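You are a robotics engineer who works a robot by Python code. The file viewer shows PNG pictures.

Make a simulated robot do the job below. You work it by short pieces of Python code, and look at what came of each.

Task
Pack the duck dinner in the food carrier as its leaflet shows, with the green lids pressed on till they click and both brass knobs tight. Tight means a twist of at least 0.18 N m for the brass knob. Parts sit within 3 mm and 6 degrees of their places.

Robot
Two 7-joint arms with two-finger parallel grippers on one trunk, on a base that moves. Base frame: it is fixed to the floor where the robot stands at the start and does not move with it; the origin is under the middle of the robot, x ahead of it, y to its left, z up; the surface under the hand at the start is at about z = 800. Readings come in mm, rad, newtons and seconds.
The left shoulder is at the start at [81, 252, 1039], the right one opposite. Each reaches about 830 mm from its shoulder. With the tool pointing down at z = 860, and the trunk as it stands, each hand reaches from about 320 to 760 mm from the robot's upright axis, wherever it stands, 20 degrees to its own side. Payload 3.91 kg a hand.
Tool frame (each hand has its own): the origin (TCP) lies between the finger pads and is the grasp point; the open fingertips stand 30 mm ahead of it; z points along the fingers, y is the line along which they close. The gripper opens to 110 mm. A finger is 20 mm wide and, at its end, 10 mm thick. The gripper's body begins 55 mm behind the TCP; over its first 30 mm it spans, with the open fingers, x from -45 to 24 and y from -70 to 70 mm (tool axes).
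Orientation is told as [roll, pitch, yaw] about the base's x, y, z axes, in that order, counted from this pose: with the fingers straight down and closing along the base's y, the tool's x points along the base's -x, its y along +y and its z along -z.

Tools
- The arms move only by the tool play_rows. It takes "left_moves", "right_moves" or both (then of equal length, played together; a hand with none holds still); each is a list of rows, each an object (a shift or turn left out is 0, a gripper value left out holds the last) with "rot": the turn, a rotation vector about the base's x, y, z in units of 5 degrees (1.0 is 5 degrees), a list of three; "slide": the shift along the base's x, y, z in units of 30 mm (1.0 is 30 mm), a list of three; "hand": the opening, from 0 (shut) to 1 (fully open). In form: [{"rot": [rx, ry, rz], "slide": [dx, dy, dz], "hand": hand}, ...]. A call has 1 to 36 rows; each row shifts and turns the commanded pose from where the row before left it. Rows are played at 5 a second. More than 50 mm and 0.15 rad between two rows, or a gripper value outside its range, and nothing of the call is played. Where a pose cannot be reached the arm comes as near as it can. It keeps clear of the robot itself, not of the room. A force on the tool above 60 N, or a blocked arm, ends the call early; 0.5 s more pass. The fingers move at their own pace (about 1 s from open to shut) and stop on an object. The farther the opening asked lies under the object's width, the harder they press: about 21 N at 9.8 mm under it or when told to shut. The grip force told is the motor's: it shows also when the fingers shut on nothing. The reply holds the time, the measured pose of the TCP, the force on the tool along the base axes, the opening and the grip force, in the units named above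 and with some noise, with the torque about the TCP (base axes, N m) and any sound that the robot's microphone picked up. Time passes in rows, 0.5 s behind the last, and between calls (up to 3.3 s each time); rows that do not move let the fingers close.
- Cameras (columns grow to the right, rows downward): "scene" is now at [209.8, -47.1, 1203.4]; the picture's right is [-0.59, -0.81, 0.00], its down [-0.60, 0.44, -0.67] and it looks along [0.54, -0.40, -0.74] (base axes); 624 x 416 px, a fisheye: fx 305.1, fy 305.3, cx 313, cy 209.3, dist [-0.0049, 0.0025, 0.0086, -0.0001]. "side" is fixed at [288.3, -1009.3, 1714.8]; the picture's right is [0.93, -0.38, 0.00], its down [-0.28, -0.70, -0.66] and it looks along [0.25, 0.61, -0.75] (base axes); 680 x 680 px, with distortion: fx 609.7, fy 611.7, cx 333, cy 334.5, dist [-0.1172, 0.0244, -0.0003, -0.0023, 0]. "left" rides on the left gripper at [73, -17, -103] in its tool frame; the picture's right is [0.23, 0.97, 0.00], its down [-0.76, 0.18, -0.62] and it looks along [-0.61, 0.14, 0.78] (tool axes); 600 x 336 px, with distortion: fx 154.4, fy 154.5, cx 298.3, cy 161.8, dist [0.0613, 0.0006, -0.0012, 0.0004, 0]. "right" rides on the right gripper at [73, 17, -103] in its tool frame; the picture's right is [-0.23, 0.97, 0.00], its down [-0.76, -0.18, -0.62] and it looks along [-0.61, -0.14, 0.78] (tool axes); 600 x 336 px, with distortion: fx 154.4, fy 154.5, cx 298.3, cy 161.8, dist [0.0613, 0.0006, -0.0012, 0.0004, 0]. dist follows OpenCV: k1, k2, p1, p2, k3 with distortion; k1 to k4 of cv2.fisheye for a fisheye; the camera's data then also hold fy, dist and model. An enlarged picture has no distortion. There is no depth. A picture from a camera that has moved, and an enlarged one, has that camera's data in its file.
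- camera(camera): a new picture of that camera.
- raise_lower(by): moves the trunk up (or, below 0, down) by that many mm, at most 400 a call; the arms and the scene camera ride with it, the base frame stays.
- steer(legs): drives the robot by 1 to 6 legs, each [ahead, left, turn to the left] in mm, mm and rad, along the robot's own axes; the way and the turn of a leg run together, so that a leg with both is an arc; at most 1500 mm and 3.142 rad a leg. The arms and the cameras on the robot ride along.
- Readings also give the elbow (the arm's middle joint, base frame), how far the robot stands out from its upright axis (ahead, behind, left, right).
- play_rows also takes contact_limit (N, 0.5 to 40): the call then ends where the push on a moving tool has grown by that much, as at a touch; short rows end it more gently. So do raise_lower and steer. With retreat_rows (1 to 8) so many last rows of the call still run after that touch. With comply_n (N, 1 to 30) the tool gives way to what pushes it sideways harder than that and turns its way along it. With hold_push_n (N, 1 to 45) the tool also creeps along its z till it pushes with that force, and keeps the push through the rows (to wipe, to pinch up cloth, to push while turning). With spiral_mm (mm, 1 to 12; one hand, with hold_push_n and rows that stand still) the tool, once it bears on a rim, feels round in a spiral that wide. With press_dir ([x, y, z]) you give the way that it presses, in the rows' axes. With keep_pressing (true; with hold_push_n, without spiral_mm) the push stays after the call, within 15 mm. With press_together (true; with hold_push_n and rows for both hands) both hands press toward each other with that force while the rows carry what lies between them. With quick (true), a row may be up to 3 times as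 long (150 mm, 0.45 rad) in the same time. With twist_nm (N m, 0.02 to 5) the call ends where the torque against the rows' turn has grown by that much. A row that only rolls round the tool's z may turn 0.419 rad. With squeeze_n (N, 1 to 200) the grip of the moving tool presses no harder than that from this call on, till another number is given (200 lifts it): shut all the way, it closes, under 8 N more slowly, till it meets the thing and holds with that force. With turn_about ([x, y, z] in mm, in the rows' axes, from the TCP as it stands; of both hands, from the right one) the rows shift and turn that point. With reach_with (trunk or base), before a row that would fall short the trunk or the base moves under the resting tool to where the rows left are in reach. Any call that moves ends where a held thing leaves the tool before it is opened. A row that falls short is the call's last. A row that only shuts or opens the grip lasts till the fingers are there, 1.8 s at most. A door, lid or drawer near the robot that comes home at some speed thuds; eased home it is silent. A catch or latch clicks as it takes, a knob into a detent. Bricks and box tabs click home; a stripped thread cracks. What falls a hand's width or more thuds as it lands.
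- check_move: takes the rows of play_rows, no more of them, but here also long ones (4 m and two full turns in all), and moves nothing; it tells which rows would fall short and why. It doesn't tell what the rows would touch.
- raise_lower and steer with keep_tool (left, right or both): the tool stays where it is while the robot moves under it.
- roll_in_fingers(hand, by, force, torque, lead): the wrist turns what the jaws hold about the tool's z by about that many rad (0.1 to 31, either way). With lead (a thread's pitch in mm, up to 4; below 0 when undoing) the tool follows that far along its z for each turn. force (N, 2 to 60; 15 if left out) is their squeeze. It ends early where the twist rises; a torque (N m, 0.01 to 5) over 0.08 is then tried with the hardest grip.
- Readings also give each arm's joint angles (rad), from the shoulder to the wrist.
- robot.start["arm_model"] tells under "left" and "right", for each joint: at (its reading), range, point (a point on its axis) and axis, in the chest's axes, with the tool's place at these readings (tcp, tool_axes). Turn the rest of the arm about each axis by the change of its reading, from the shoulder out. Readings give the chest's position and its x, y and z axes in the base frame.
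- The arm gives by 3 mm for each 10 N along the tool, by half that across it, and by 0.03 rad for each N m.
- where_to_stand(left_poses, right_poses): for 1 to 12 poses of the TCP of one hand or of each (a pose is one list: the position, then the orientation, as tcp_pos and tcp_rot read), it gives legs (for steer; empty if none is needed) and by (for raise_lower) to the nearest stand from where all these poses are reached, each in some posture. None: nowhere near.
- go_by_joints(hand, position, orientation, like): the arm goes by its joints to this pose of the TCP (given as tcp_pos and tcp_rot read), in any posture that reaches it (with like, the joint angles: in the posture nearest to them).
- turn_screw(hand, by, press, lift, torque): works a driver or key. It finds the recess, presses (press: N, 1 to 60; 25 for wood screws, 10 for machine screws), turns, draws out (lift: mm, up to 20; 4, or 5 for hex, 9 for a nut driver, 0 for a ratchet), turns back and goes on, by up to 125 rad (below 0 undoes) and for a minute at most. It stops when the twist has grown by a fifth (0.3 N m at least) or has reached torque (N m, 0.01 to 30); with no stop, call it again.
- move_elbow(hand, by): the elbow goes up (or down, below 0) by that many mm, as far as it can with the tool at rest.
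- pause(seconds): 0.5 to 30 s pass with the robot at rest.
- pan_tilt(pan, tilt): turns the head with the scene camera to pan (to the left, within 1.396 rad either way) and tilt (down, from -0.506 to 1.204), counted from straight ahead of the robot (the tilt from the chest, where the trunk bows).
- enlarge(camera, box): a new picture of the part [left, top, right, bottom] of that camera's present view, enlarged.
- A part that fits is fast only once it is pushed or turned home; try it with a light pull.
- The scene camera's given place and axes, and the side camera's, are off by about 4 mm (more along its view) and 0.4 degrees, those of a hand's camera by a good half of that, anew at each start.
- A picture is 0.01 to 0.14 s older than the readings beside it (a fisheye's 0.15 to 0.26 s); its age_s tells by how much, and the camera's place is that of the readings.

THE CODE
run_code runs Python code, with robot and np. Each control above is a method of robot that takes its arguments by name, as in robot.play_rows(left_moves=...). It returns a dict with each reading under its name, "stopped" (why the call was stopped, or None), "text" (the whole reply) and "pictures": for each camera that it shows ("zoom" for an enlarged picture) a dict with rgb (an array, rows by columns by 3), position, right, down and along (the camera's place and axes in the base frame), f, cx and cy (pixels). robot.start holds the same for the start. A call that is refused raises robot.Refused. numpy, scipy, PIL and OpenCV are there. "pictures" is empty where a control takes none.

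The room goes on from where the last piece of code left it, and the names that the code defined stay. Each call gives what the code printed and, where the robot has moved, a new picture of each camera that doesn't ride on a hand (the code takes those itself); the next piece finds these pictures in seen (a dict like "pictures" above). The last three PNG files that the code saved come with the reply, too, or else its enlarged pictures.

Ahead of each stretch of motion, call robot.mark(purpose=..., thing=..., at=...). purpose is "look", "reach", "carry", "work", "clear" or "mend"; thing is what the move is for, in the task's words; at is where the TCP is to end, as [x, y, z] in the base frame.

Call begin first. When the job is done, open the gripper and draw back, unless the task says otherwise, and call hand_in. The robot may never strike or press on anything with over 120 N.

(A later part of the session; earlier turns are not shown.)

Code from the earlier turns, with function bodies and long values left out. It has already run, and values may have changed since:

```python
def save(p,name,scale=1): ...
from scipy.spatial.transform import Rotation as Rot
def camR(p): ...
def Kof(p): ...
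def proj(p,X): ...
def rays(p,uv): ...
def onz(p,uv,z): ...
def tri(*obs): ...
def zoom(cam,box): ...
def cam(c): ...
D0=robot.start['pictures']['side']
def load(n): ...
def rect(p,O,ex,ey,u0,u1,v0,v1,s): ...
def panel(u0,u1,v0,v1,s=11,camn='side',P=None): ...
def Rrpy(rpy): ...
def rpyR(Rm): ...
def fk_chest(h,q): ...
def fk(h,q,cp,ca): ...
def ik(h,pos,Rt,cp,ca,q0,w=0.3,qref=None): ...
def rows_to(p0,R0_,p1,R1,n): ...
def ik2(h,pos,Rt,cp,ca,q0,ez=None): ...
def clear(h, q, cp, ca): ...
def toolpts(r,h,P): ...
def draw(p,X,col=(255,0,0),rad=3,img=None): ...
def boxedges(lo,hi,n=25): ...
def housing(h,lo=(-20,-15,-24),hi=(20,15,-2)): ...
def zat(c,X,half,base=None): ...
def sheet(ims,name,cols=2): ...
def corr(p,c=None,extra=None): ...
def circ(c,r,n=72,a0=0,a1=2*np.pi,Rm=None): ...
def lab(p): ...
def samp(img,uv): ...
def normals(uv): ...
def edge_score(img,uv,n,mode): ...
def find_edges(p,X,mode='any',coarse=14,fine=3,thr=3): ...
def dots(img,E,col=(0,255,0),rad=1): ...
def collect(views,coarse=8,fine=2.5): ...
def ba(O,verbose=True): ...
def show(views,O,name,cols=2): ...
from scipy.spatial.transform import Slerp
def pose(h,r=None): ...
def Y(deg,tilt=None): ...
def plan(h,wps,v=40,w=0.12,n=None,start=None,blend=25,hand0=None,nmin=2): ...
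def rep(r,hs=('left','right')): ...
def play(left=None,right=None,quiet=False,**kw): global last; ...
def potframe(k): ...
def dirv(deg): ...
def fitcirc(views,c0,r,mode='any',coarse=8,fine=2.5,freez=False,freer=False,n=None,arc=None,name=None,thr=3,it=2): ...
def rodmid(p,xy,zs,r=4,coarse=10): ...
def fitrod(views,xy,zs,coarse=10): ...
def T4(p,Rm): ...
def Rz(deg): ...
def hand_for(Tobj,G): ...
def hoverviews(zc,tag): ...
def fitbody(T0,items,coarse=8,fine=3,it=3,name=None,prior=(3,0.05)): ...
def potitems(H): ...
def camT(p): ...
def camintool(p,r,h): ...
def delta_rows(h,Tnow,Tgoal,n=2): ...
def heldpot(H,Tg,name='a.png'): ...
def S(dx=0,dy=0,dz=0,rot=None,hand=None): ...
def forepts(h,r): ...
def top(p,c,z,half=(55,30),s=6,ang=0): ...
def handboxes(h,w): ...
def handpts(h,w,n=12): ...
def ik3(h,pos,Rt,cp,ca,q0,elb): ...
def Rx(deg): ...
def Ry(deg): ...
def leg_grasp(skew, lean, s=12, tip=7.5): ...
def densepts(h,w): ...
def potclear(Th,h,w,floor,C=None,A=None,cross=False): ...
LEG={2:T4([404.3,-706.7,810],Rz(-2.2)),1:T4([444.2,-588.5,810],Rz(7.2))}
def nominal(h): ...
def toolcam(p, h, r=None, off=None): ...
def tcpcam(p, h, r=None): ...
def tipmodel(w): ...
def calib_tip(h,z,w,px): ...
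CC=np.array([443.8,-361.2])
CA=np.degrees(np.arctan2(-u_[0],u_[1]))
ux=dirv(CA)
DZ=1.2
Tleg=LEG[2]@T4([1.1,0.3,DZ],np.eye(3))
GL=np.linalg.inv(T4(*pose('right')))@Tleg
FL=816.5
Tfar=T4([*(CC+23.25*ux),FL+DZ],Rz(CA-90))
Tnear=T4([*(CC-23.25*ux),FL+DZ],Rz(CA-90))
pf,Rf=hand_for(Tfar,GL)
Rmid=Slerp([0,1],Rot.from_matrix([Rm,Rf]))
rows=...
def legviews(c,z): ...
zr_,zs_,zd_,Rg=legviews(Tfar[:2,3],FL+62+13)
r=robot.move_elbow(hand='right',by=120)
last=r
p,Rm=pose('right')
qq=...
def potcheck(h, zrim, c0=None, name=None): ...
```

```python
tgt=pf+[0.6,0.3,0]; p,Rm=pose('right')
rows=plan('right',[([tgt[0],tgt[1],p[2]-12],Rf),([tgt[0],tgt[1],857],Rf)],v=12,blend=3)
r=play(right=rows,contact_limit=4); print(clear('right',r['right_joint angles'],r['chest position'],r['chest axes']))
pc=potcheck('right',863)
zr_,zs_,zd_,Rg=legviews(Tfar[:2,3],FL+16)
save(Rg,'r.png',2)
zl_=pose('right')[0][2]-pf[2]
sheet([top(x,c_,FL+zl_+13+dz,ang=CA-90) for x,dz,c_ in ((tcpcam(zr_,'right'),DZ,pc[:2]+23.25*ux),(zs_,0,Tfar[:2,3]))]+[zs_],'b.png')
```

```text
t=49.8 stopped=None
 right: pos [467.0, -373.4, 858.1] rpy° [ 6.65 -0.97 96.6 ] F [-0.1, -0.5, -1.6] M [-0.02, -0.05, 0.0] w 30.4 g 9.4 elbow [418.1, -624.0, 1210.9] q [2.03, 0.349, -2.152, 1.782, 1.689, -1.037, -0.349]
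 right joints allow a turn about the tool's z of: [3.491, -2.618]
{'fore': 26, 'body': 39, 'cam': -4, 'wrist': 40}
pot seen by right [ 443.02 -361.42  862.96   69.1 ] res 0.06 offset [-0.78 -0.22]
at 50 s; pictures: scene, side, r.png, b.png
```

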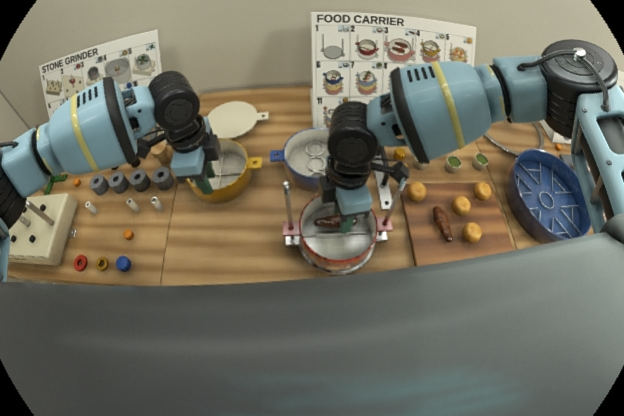

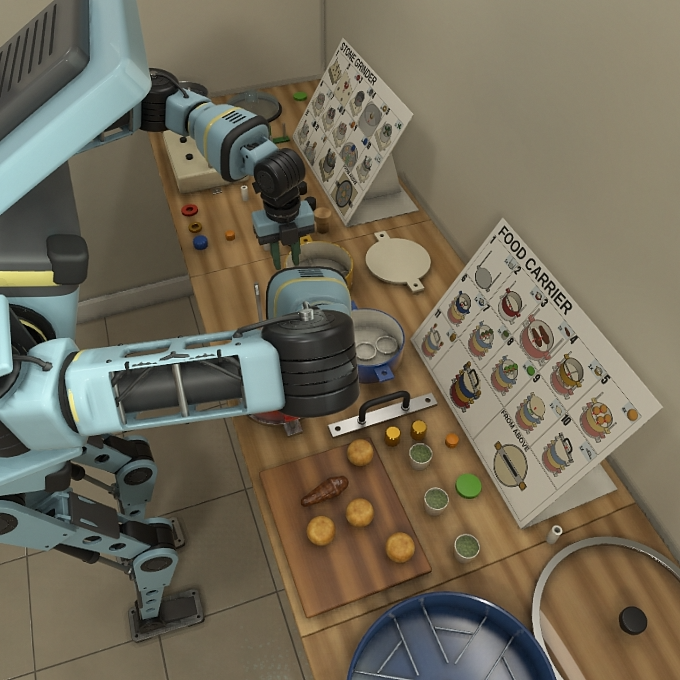

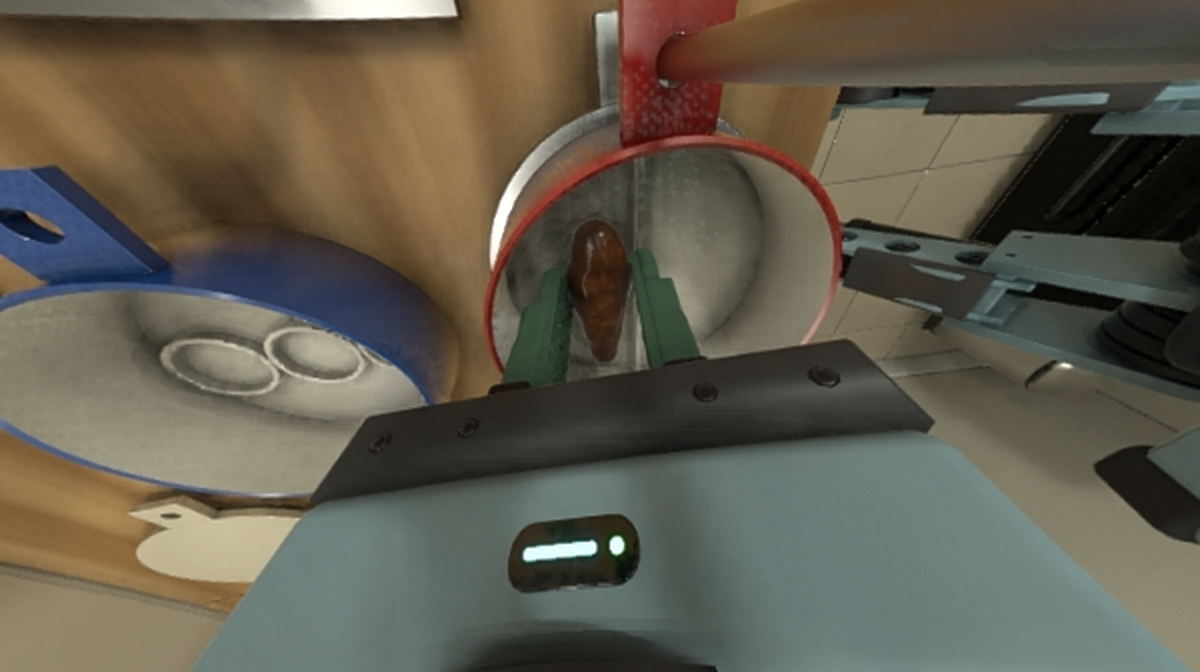

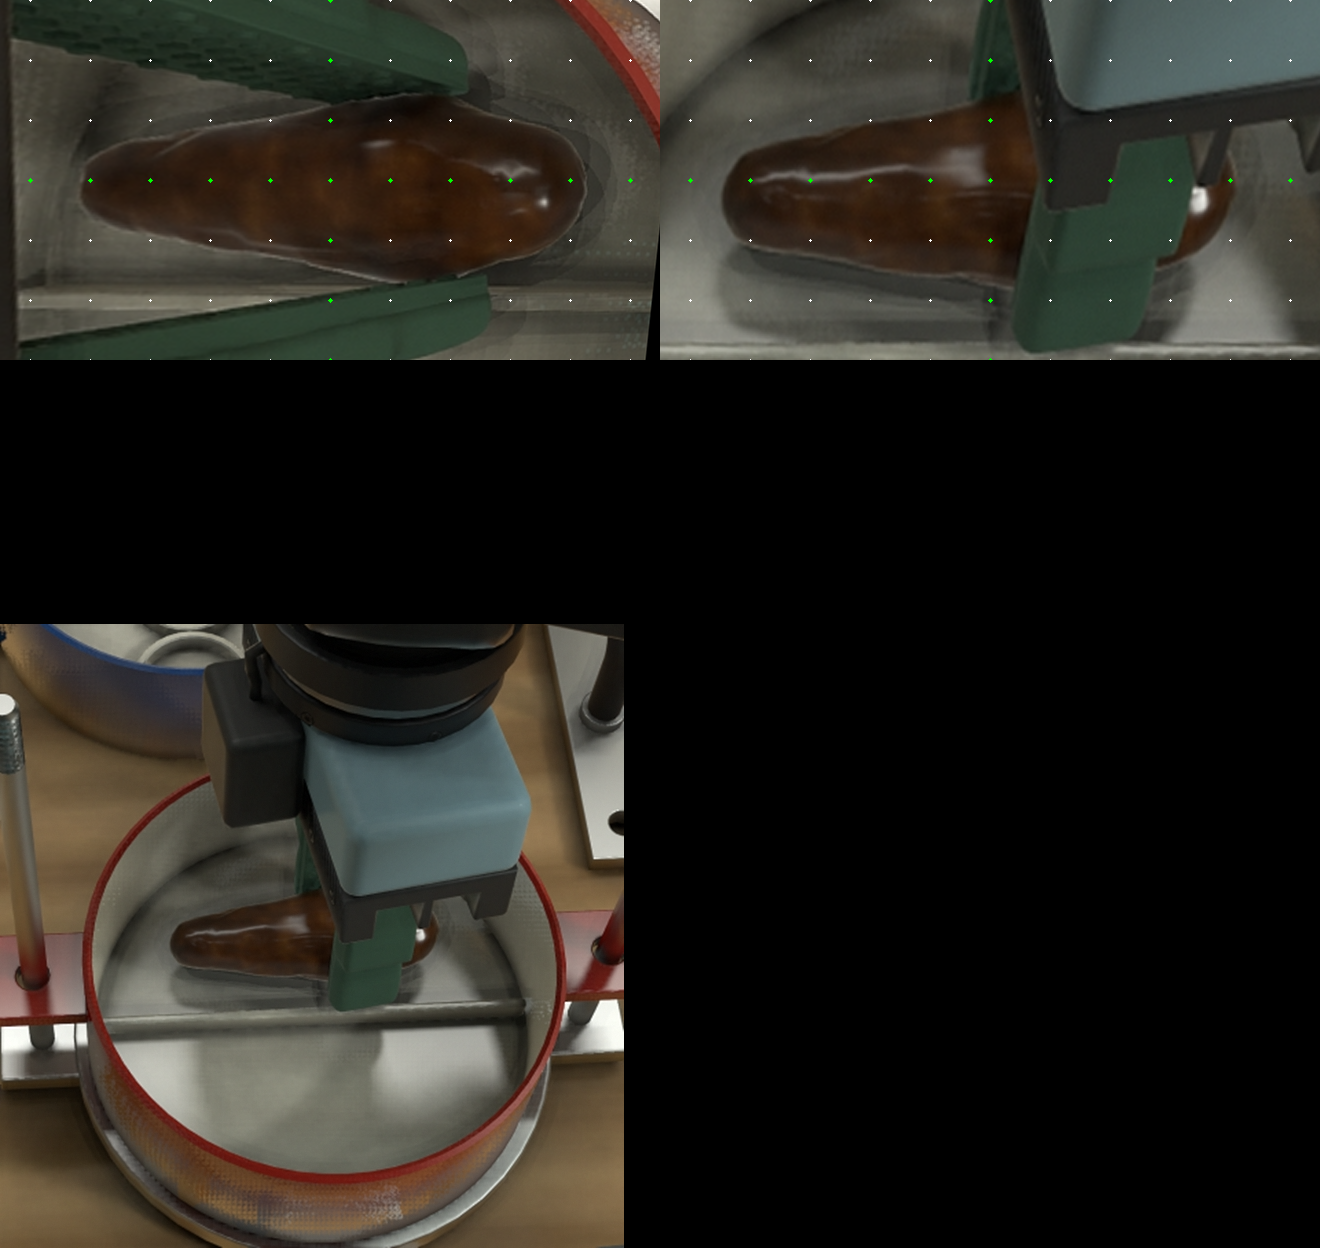

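```python
r=play(right=[S(1.3,-0.7,-1.5),S(dz=-1.5),S(dz=-1),S(dz=-1),S(dz=-1),S(dz=-0.7)],contact_limit=3)
pc=potcheck('right',863)
zr_,zs_,zd_,Rg=legviews(Tfar[:2,3],FL+13)
sheet([top(x,c_,z_,ang=CA-90) for x,z_,c_ in ((tcpcam(zr_,'right'),pc[2]-46.5+13,pc[:2]+23.25*ux),(zs_,FL+13,Tfar[:2,3]))],'b.png')
```

```text
t=51.3 stopped=None
 right: pos [470.5, -373.2, 852.0] rpy° [ 6.65 -0.97 96.6 ] F [-0.6, 1.3, 0.2] M [0.02, 0.01, -0.02] w 30.4 g 9.7 elbow [421.7, -625.0, 1205.2] q [2.014, 0.347, -2.155, 1.765, 1.681, -1.03, -0.36]
 right joints allow a turn about the tool's z of: [3.491, -2.618]
pot seen by right [ 443.82 -360.02  863.93   69.1 ] res 0.07 offset [0.02 1.18]
at 51 s; pictures: scene, side, b.png
```

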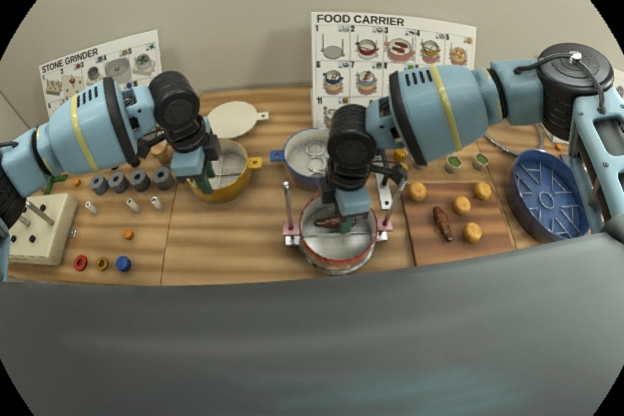

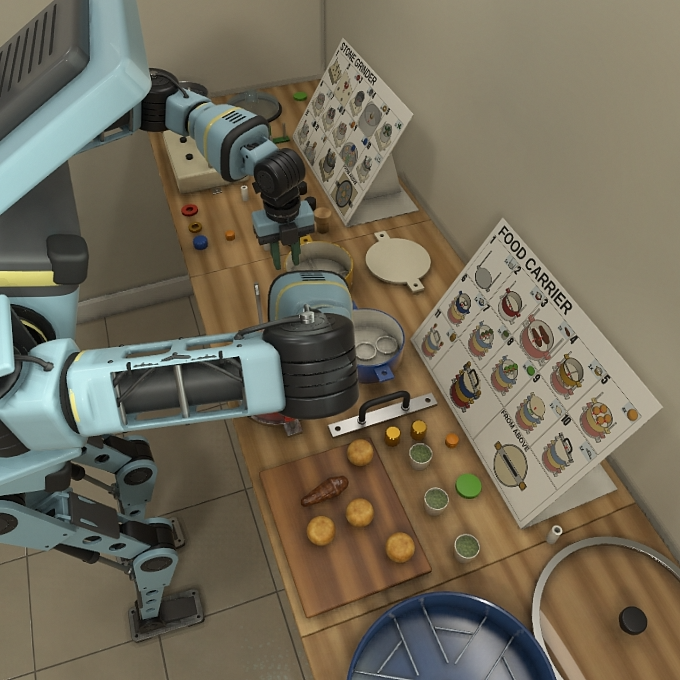

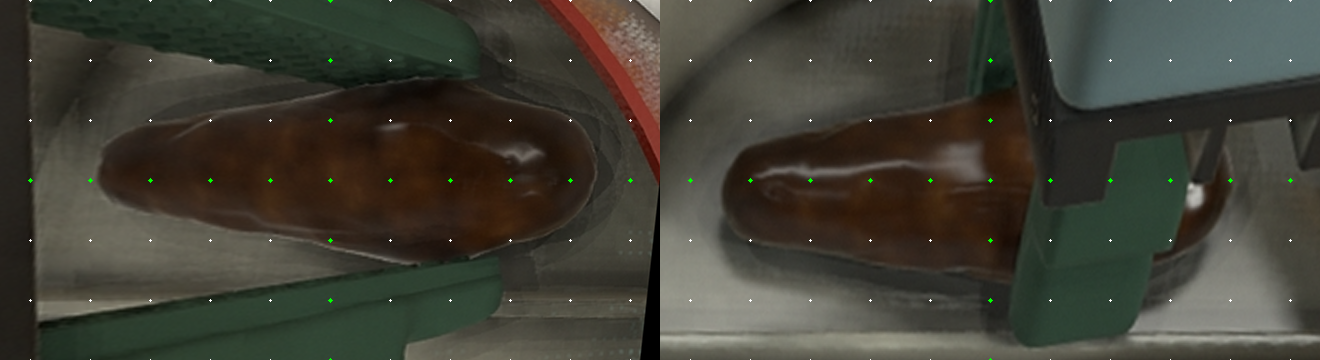

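```python
def potin(c,zrim,half=66):
    z=zat(c,[*CC,zrim],half); out=fitcirc([z],[*CC,zrim],69.1,'chroma_out',coarse=8); print('pot in',c,out[:2],'offset',out[:2]-CC,'res',round(fitcirc.med,2)); return out,z
o,_=potin('scene',863)
r=play(right=[S(-0.5,-0.3,-1),S(dz=-0.8),S(dz=-0.7),{},{},{}],contact_limit=2.5)
```

```text
pot in scene [ 443.77 -360.83] offset [-0.03  0.37] res 0.07
t=52.2 stopped=stopped in row 2 (right hand): the force on the tool changed by as much as was asked; the commanded pose now lies on the row's line, as far along as the tool got
 right: pos [470.0, -373.2, 851.7] rpy° [ 6.65 -0.97 96.6 ] F [-0.1, 0.0, -0.1] M [0.0, -0.02, -0.01] w 30.4 g 9.9 elbow [418.4, -624.1, 1204.9] q [2.012, 0.349, -2.155, 1.765, 1.679, -1.031, -0.36]
 right joints allow a turn about the tool's z of: [3.491, -2.618]
 stopped in row 2 (right hand): the force on the tool changed by as much as was asked; the commanded pose now lies on the row's line, as far along as the tool got
at 52 s; pictures: scene, side, 225_zoom.png
```

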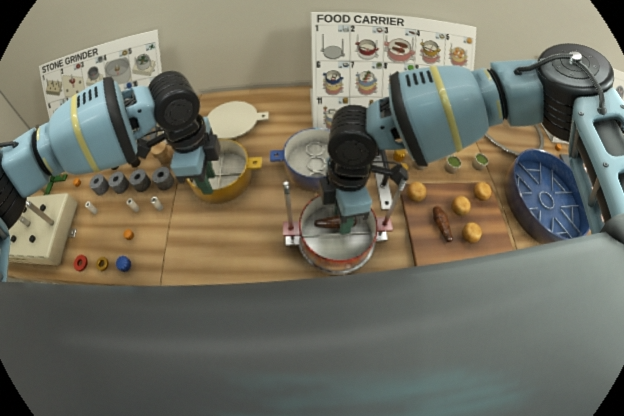

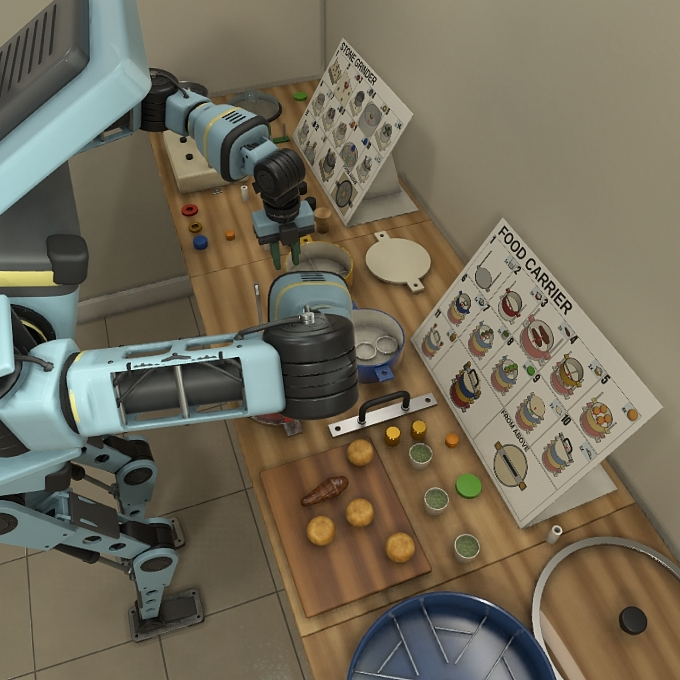

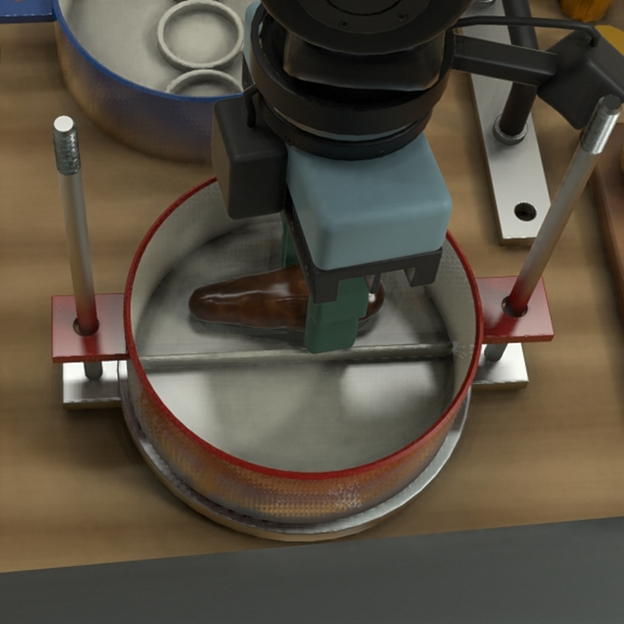

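```python
p,Rm=pose('right')
GLEG1=leg_grasp(-9,3,tip=8)
Tg=T4([1.1,0.3,DZ],np.eye(3))@LEG[1]@GLEG1; pre=Tg[:3,3]-Tg[:3,2]*62
Rmid=Slerp([0,1],Rot.from_matrix([Rm,Tg[:3,:3]]))
rows=[S(0,-0.5,0.3,hand=0.325),S(hand=0.325),S(dz=6),S(dz=14)]+plan('right',[(p+[0,0,150],Rm,0.325),(p+[0,-10,200],Rm,0.36),([463,-480,1055],Rmid(0.4).as_matrix(),0.4),([457,-570,1010],Rmid(0.85).as_matrix(),0.45),(pre,Tg[:3,:3],0.45)],v=42,w=0.13,blend=20,start=(p+[0,-0.5,20.3],Rm),hand0=0.325)
print(len(rows),robot.check_move(right_moves=rows)['text']); print(p+np.cumsum([x['slide'] for x in rows],0)*30, np.degrees(rpyR(Tg[:3,:3])))
```

```text
22 every row is in reach
[[ 470.   -373.7   852.  ]
 [ 470.   -373.7   852.  ]
 [ 470.   -373.7   858.  ]
 [ 470.   -373.7   872.  ]
 [ 470.   -373.64  888.3 ]
 [ 470.   -373.5   924.06]
 [ 470.   -373.34  964.82]
 [ 470.   -374.66 1005.43]
 [ 469.9  -382.78 1043.01]
 [ 468.7  -401.21 1052.31]
 [ 467.15 -422.55 1053.04]
 [ 465.61 -443.89 1053.77]
 [ 464.07 -465.23 1054.5 ]
 [ 462.65 -485.35 1052.09]
 [ 461.46 -503.07 1043.47]
 [ 460.29 -520.7  1034.65]
 [ 459.11 -538.34 1025.83]
 [ 457.93 -555.98 1017.01]
 [ 457.13 -571.33 1000.39]
 [ 457.38 -580.3   961.98]
 [ 457.65 -587.8   927.02]
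 [ 457.78 -591.21  911.08]] [ -2.96  -0.47 178.21]
at 52 s; pictures: scene, side
```

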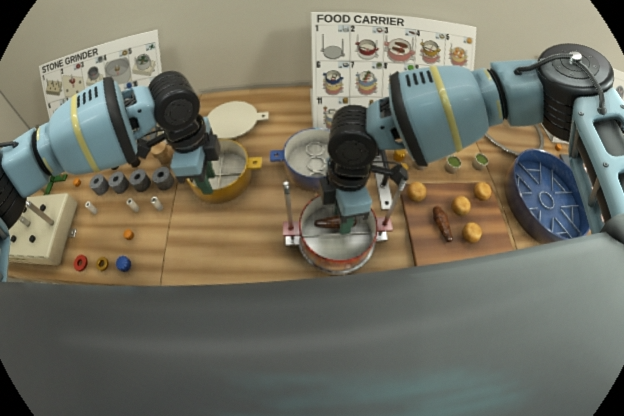

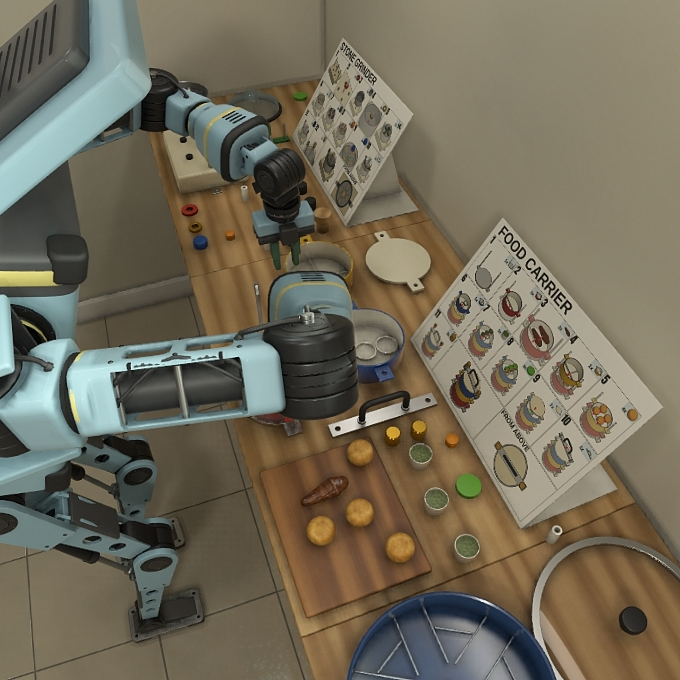

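```python
rows[2]=S(0.7,0,6); rows[3]=S(1.3,0,14); rows[10]['slide'][0]-=2/30
robot.mark(purpose='clear',thing='duck leg',at=pre.tolist())
r=play(right=rows)
Sx=seen['scene']; o,zs_=potin('scene',863)
zs2=zat('scene',[*CC,830],45,Sx); zd2=zat('side',[*CC,830],57,D0); Rg=cam('right')
sheet([top(zs2,Tfar[:2,3],FL+12,ang=CA-90),top(zd2,Tfar[:2,3],FL+12,ang=CA-90),top(tcpcam(zat('right',[450,-588,822],70,Rg),'right'),LEG[1][:2,3],823+DZ,ang=7.2),top(zat('scene',[444,-590,822],30,Sx),LEG[1][:2,3],823,ang=7.2)],'a.png'); save(zs_,'b.png')
```

```text
t=57.5 stopped=None
 right: pos [455.7, -592.6, 910.5] rpy° [ -2.69  -0.4  178.42] F [-0.1, 0.0, 0.2] M [-0.01, 0.05, 0.04] w 49.8 g 0.0 elbow [270.1, -821.5, 1208.1] q [2.091, 1.105, -2.077, 2.072, 1.494, -1.185, -2.159]
 right joints allow a turn about the tool's z of: [5.061, -0.698]
pot in scene [ 443.21 -361.  ] offset [-0.59  0.2 ] res 0.06
at 58 s; pictures: scene, side, a.png, b.png
```

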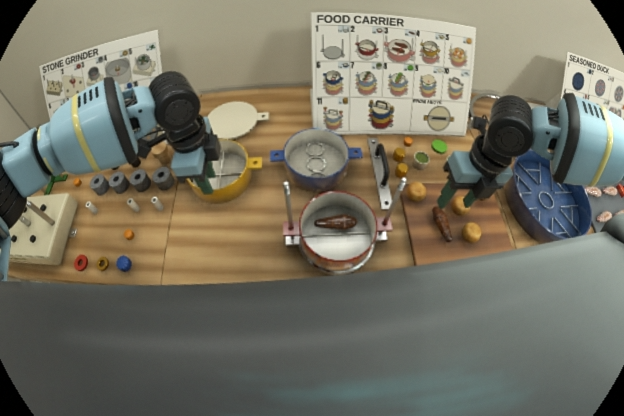

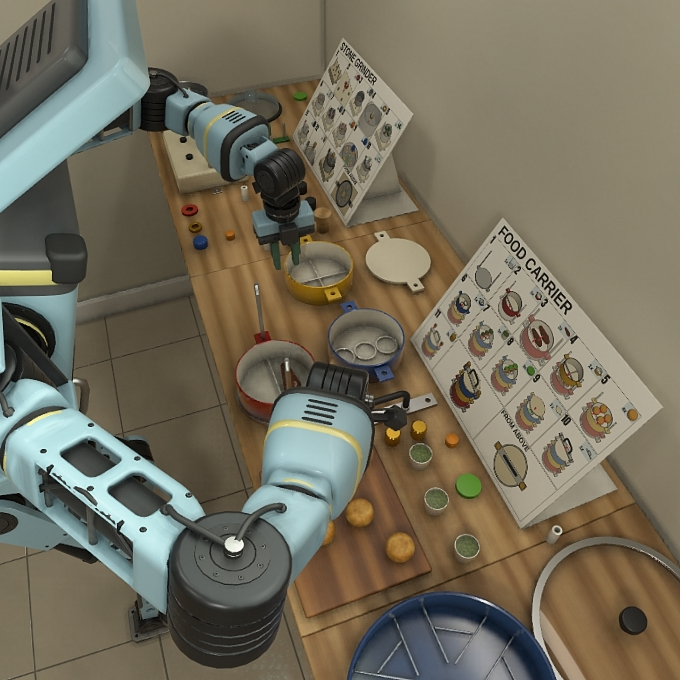

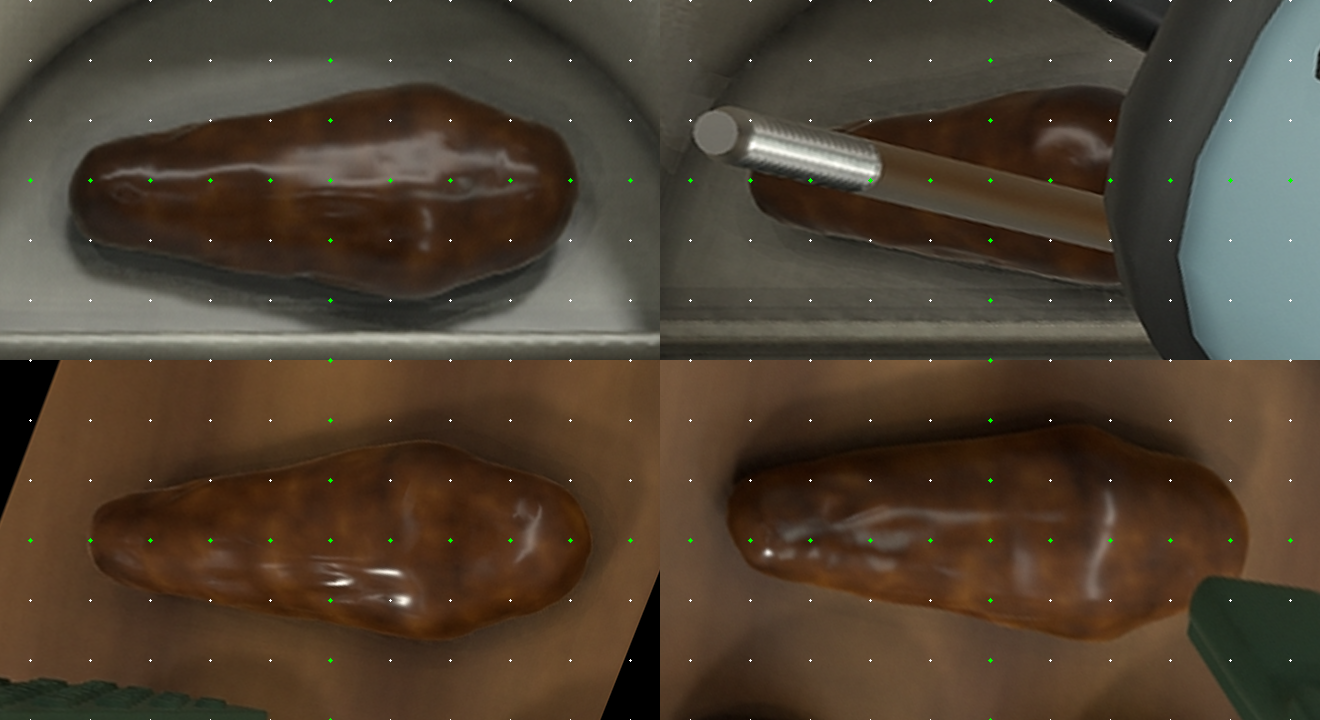

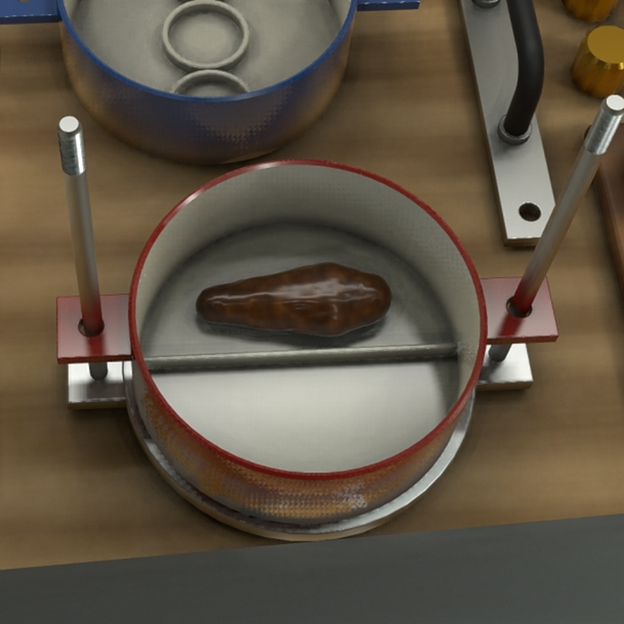

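```python
GLEG1=leg_grasp(-9,3,tip=8.5)
Tg=T4([0.3,0,DZ],np.eye(3))@LEG[1]@GLEG1; print(Tg[:3,3])
CMD={}
rows=plan('right',[(Tg[:3,3]-Tg[:3,2]*25,Tg[:3,:3],0.38),(Tg[:3,3],Tg[:3,:3],0.38)],v=14,blend=5)
robot.mark(purpose='reach',thing='duck leg',at=Tg[:3,3].tolist())
r=play(right=rows)
Rg=cam('right'); zg=zat('right',[452,-588,822],85,Rg)
sheet([top(tcpcam(zg,'right'),LEG[1][:2,3],823+DZ,ang=7.2),zg],'b.png')
```

```text
[ 456.57 -588.32  849.67]
t=59.3 stopped=None
 right: pos [457.1, -585.6, 848.8] rpy° [ -3.09  -0.63 178.08] F [-0.4, 0.2, -0.7] M [0.0, -0.02, -0.04] w 42.3 g 0.0 elbow [288.5, -809.8, 1185.1] q [1.963, 1.033, -2.126, 1.993, 1.398, -1.045, -2.119]
 right joints allow a turn about the tool's z of: [5.061, -0.873]
at 59 s; pictures: scene, side, b.png
```

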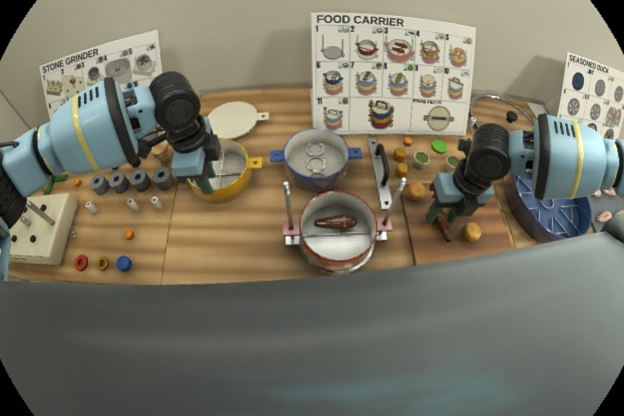

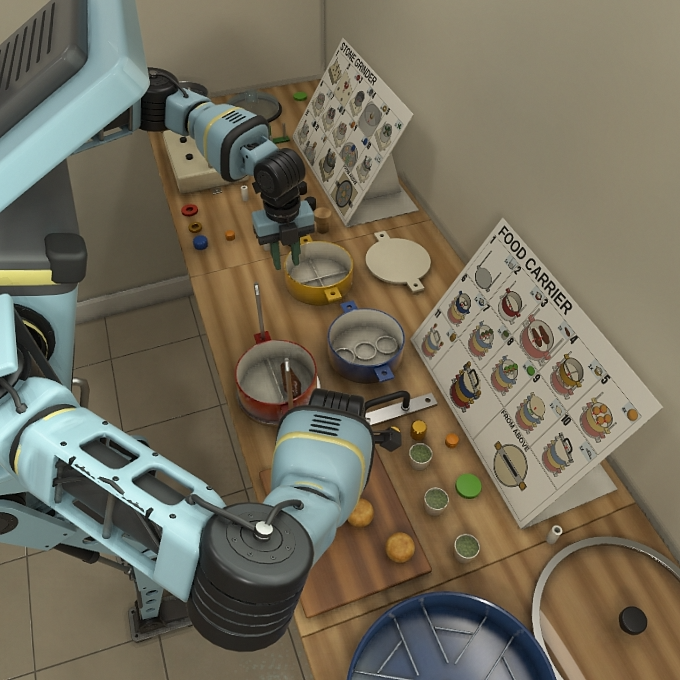

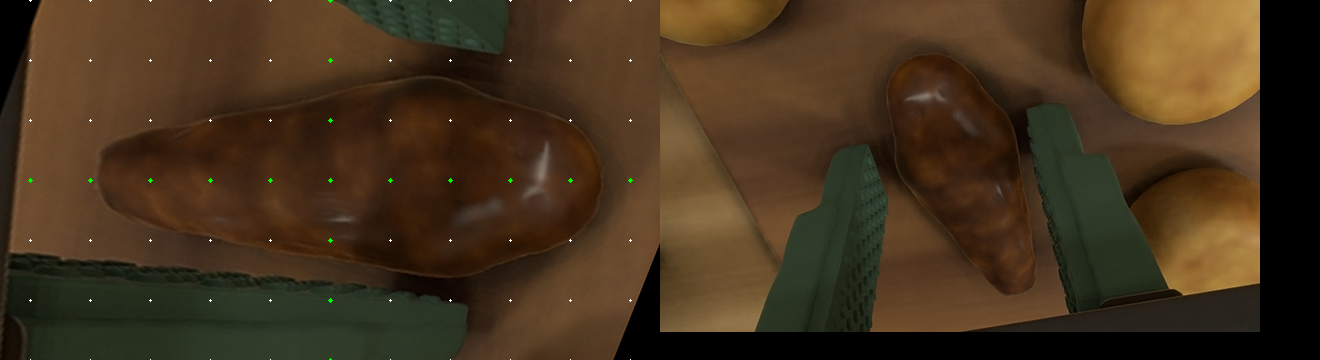

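```python
r=play(right=[S(0.2,-1.5,0.4,hand=0.0)],squeeze_n=10)
Rg=cam('right'); zg=zat('right',[452,-588,822],85,Rg)
sheet([top(tcpcam(zg,'right'),LEG[1][:2,3],823+DZ,ang=7.2),zg],'b.png')
```

```text
t=60.5 stopped=None
 right: pos [457.6, -587.2, 850.3] rpy° [ -3.09  -0.63 178.08] F [0.7, -0.1, 0.4] M [0.01, -0.01, 0.02] w 31.1 g 6.7 elbow [286.7, -812.2, 1188.5] q [1.965, 1.038, -2.124, 1.993, 1.401, -1.049, -2.124]
 right joints allow a turn about the tool's z of: [5.061, -0.873]
at 60 s; pictures: scene, side, b.png
```

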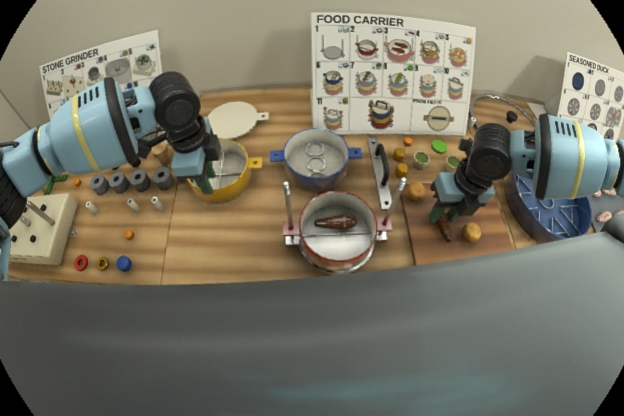

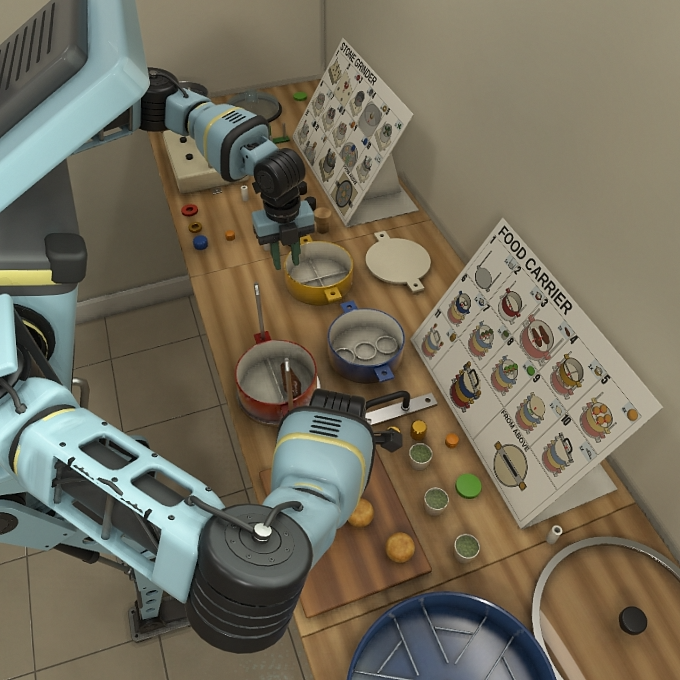

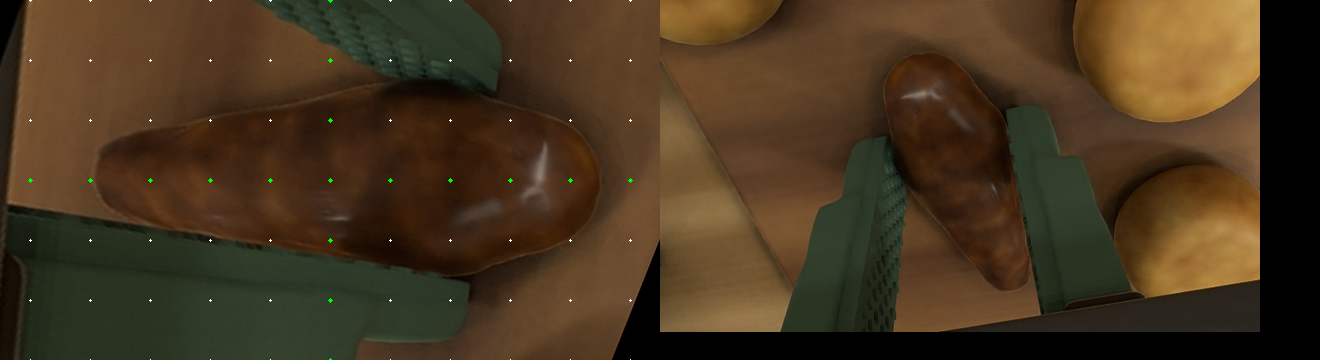

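```python
Tleg=LEG[1]@T4([1.8,0.3,DZ],np.eye(3)); GL=np.linalg.inv(T4(*pose('right')))@Tleg
pf,Rf=hand_for(Tnear,GL); print(pf,np.degrees(rpyR(Rf)),potclear(T4(pf-[0,0,DZ],Rf),'right',35,FL))
p,Rm=pose('right')
Rmid=Slerp([0,1],Rot.from_matrix([Rm,Rf]))
rows=[S(dz=3)]+plan('right',[(p+[0,0,60],Rm),([445,-545,1045],Rmid(0.55).as_matrix()),([425,-450,1064],Rmid(0.9).as_matrix()),(pf+[0,0,195],Rf),(pf+[0,0,55],Rf)],v=40,w=0.13,blend=22,start=(p+[0,0,3],Rm))
print(len(rows),robot.check_move(right_moves=rows)['text']); print(p+np.cumsum([x['slide'] for x in rows],0)*30)
robot.mark(purpose='carry',thing='duck leg',at=pf.tolist())
r=play(right=rows); print(clear('right',r['right_joint angles'],r['chest position'],r['chest axes']))
def predict(h,dp):
    p,Rm=pose(h); qq=np.array(last[h+'_joint angles'])
    for f in (0.5,1): qq,e=ik2(h,p+np.array(dp)*f,Rm,last['chest position'],last['chest axes'],qq)
    print('predicted elbow',fk(h,qq,last['chest position'],last['chest axes'])[2][3].round(),clear(h,qq,last['chest position'],last['chest axes']))
predict('right',[0,0,-56])
pc=potcheck('right',863)
zr_,zs_,zd_,Rg=legviews(Tnear[:2,3],FL+68)
zl_=pose('right')[0][2]-pf[2]
sheet([top(x,c_,FL+zl_+13+dz,ang=CA-90) for x,dz,c_ in ((tcpcam(zr_,'right'),DZ,pc[:2]-23.25*ux),(zs_,0,Tnear[:2,3]))]+[zs_,zr_],'b.png')
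```

```text
[ 419.42 -371.91  856.8 ] [-3.09 -0.63 78.62] {'fingers_rod': np.float64(52.5), 'wall': np.float64(7.0), 'low': np.float64(7.6), 'over_div': np.float64(3.2), 'body_rod': np.float64(42.8), 'cam_rod': np.float64(38.1), 'ring_rod': np.float64(31.6)}
22 every row is in reach
[[ 457.6  -587.2   853.3 ]
 [ 457.6  -587.2   868.78]
 [ 457.49 -586.82  901.33]
 [ 456.26 -582.72  924.59]
 [ 454.6  -577.16  942.34]
 [ 452.94 -571.6   960.09]
 [ 451.28 -566.04  977.83]
 [ 449.62 -560.48  995.58]
 [ 447.96 -554.92 1013.33]
 [ 446.3  -549.36 1031.08]
 [ 443.96 -539.9  1045.01]
 [ 439.96 -521.08 1049.78]
 [ 435.82 -501.41 1053.72]
 [ 431.68 -481.74 1057.65]
 [ 427.54 -462.07 1061.59]
 [ 423.97 -434.92 1061.51]
 [ 421.22 -397.11 1055.74]
 [ 419.49 -372.95 1037.77]
 [ 419.42 -371.91  999.96]
 [ 419.42 -371.91  961.25]
 [ 419.42 -371.91  927.28]
 [ 419.42 -371.91  911.8 ]]
t=65.4 stopped=None
 right: pos [421.6, -369.6, 910.8] rpy° [-2.92 -0.57 78.9 ] F [1.1, -0.8, 0.3] M [-0.02, 0.01, -0.04] w 30.4 g 9.4 elbow [407.6, -649.3, 1239.2] q [2.117, 0.414, -2.087, 2.114, 1.436, -1.112, 0.323]
 right joints allow a turn about the tool's z of: [2.618, -3.316]
{'fore': 67, 'body': 42, 'cam': 22, 'wrist': 72}
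predicted elbow [ 416. -634. 1204.] {'fore': 18, 'body': 42, 'cam': 21, 'wrist': 34}
pot seen by right [ 443.74 -359.92  863.49   69.1 ] res 0.06 offset [-0.06  1.28]
at 65 s; pictures: scene, side, b.png
```

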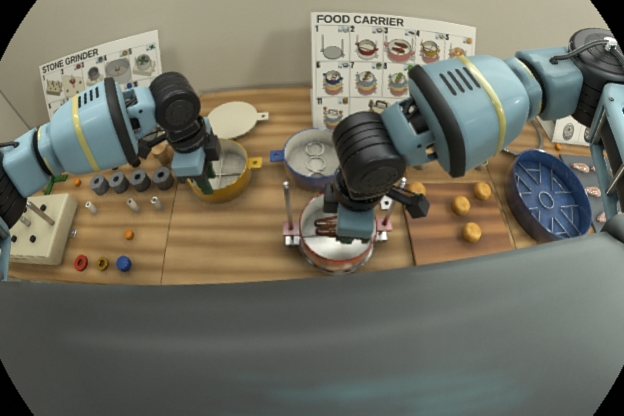

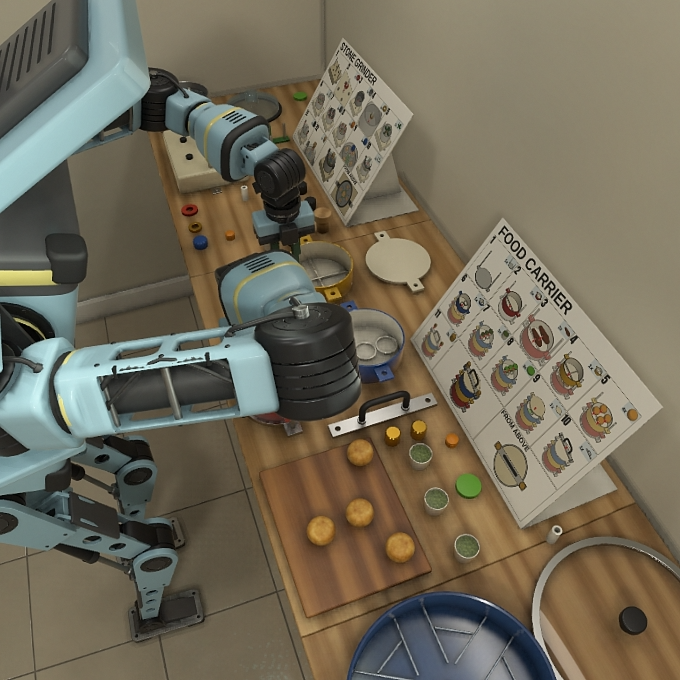

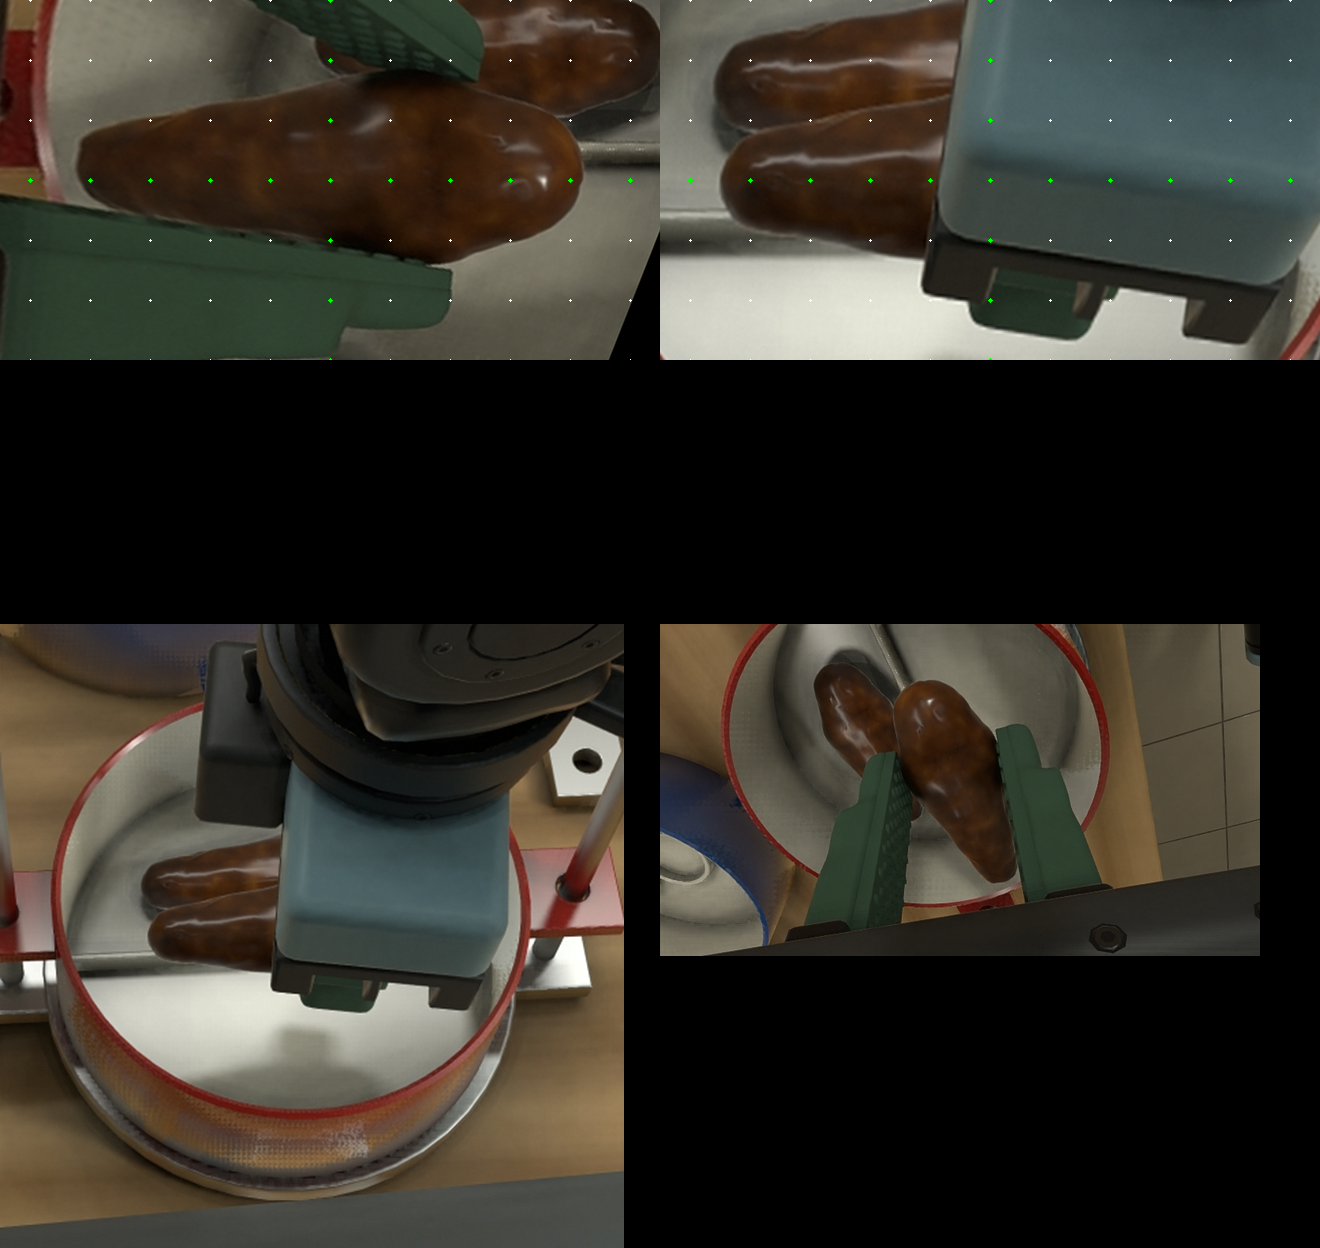

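```python
rows=[S(-1.0,-1.0,-8),S(-1.0,-1.1,-14),S(dz=-14),S(dz=-10),S(dz=-5)]
r=play(right=rows); print(clear('right',r['right_joint angles'],r['chest position'],r['chest axes']))
pc=potcheck('right',863); o,_=potin('scene',863)
zr_,zs_,zd_,Rg=legviews(Tnear[:2,3],FL+16)
zl_=pose('right')[0][2]-pf[2]
sheet([top(x,c_,FL+zl_+13+dz,ang=CA-90) for x,dz,c_ in ((tcpcam(zr_,'right'),DZ,pc[:2]-23.25*ux),(zs_,0,o[:2]-23.25*ux))]+[zs_,zr_],'b.png')
```

```text
t=66.8 stopped=None
 right: pos [417.7, -373.4, 859.6] rpy° [-2.92 -0.57 78.9 ] F [0.9, 0.8, -0.1] M [0.02, -0.02, -0.01] w 30.4 g 9.9 elbow [417.0, -638.6, 1210.6] q [2.028, 0.387, -2.159, 2.07, 1.316, -1.054, 0.36]
 right joints allow a turn about the tool's z of: [2.793, -3.491]
{'fore': 25, 'body': 39, 'cam': 24, 'wrist': 36}
pot seen by right [ 442.79 -360.41  862.21   69.1 ] res 0.06 offset [-1.01  0.79]
pot in scene [ 443.27 -360.77] offset [-0.53  0.43] res 0.07
at 67 s; pictures: scene, side, b.png
```

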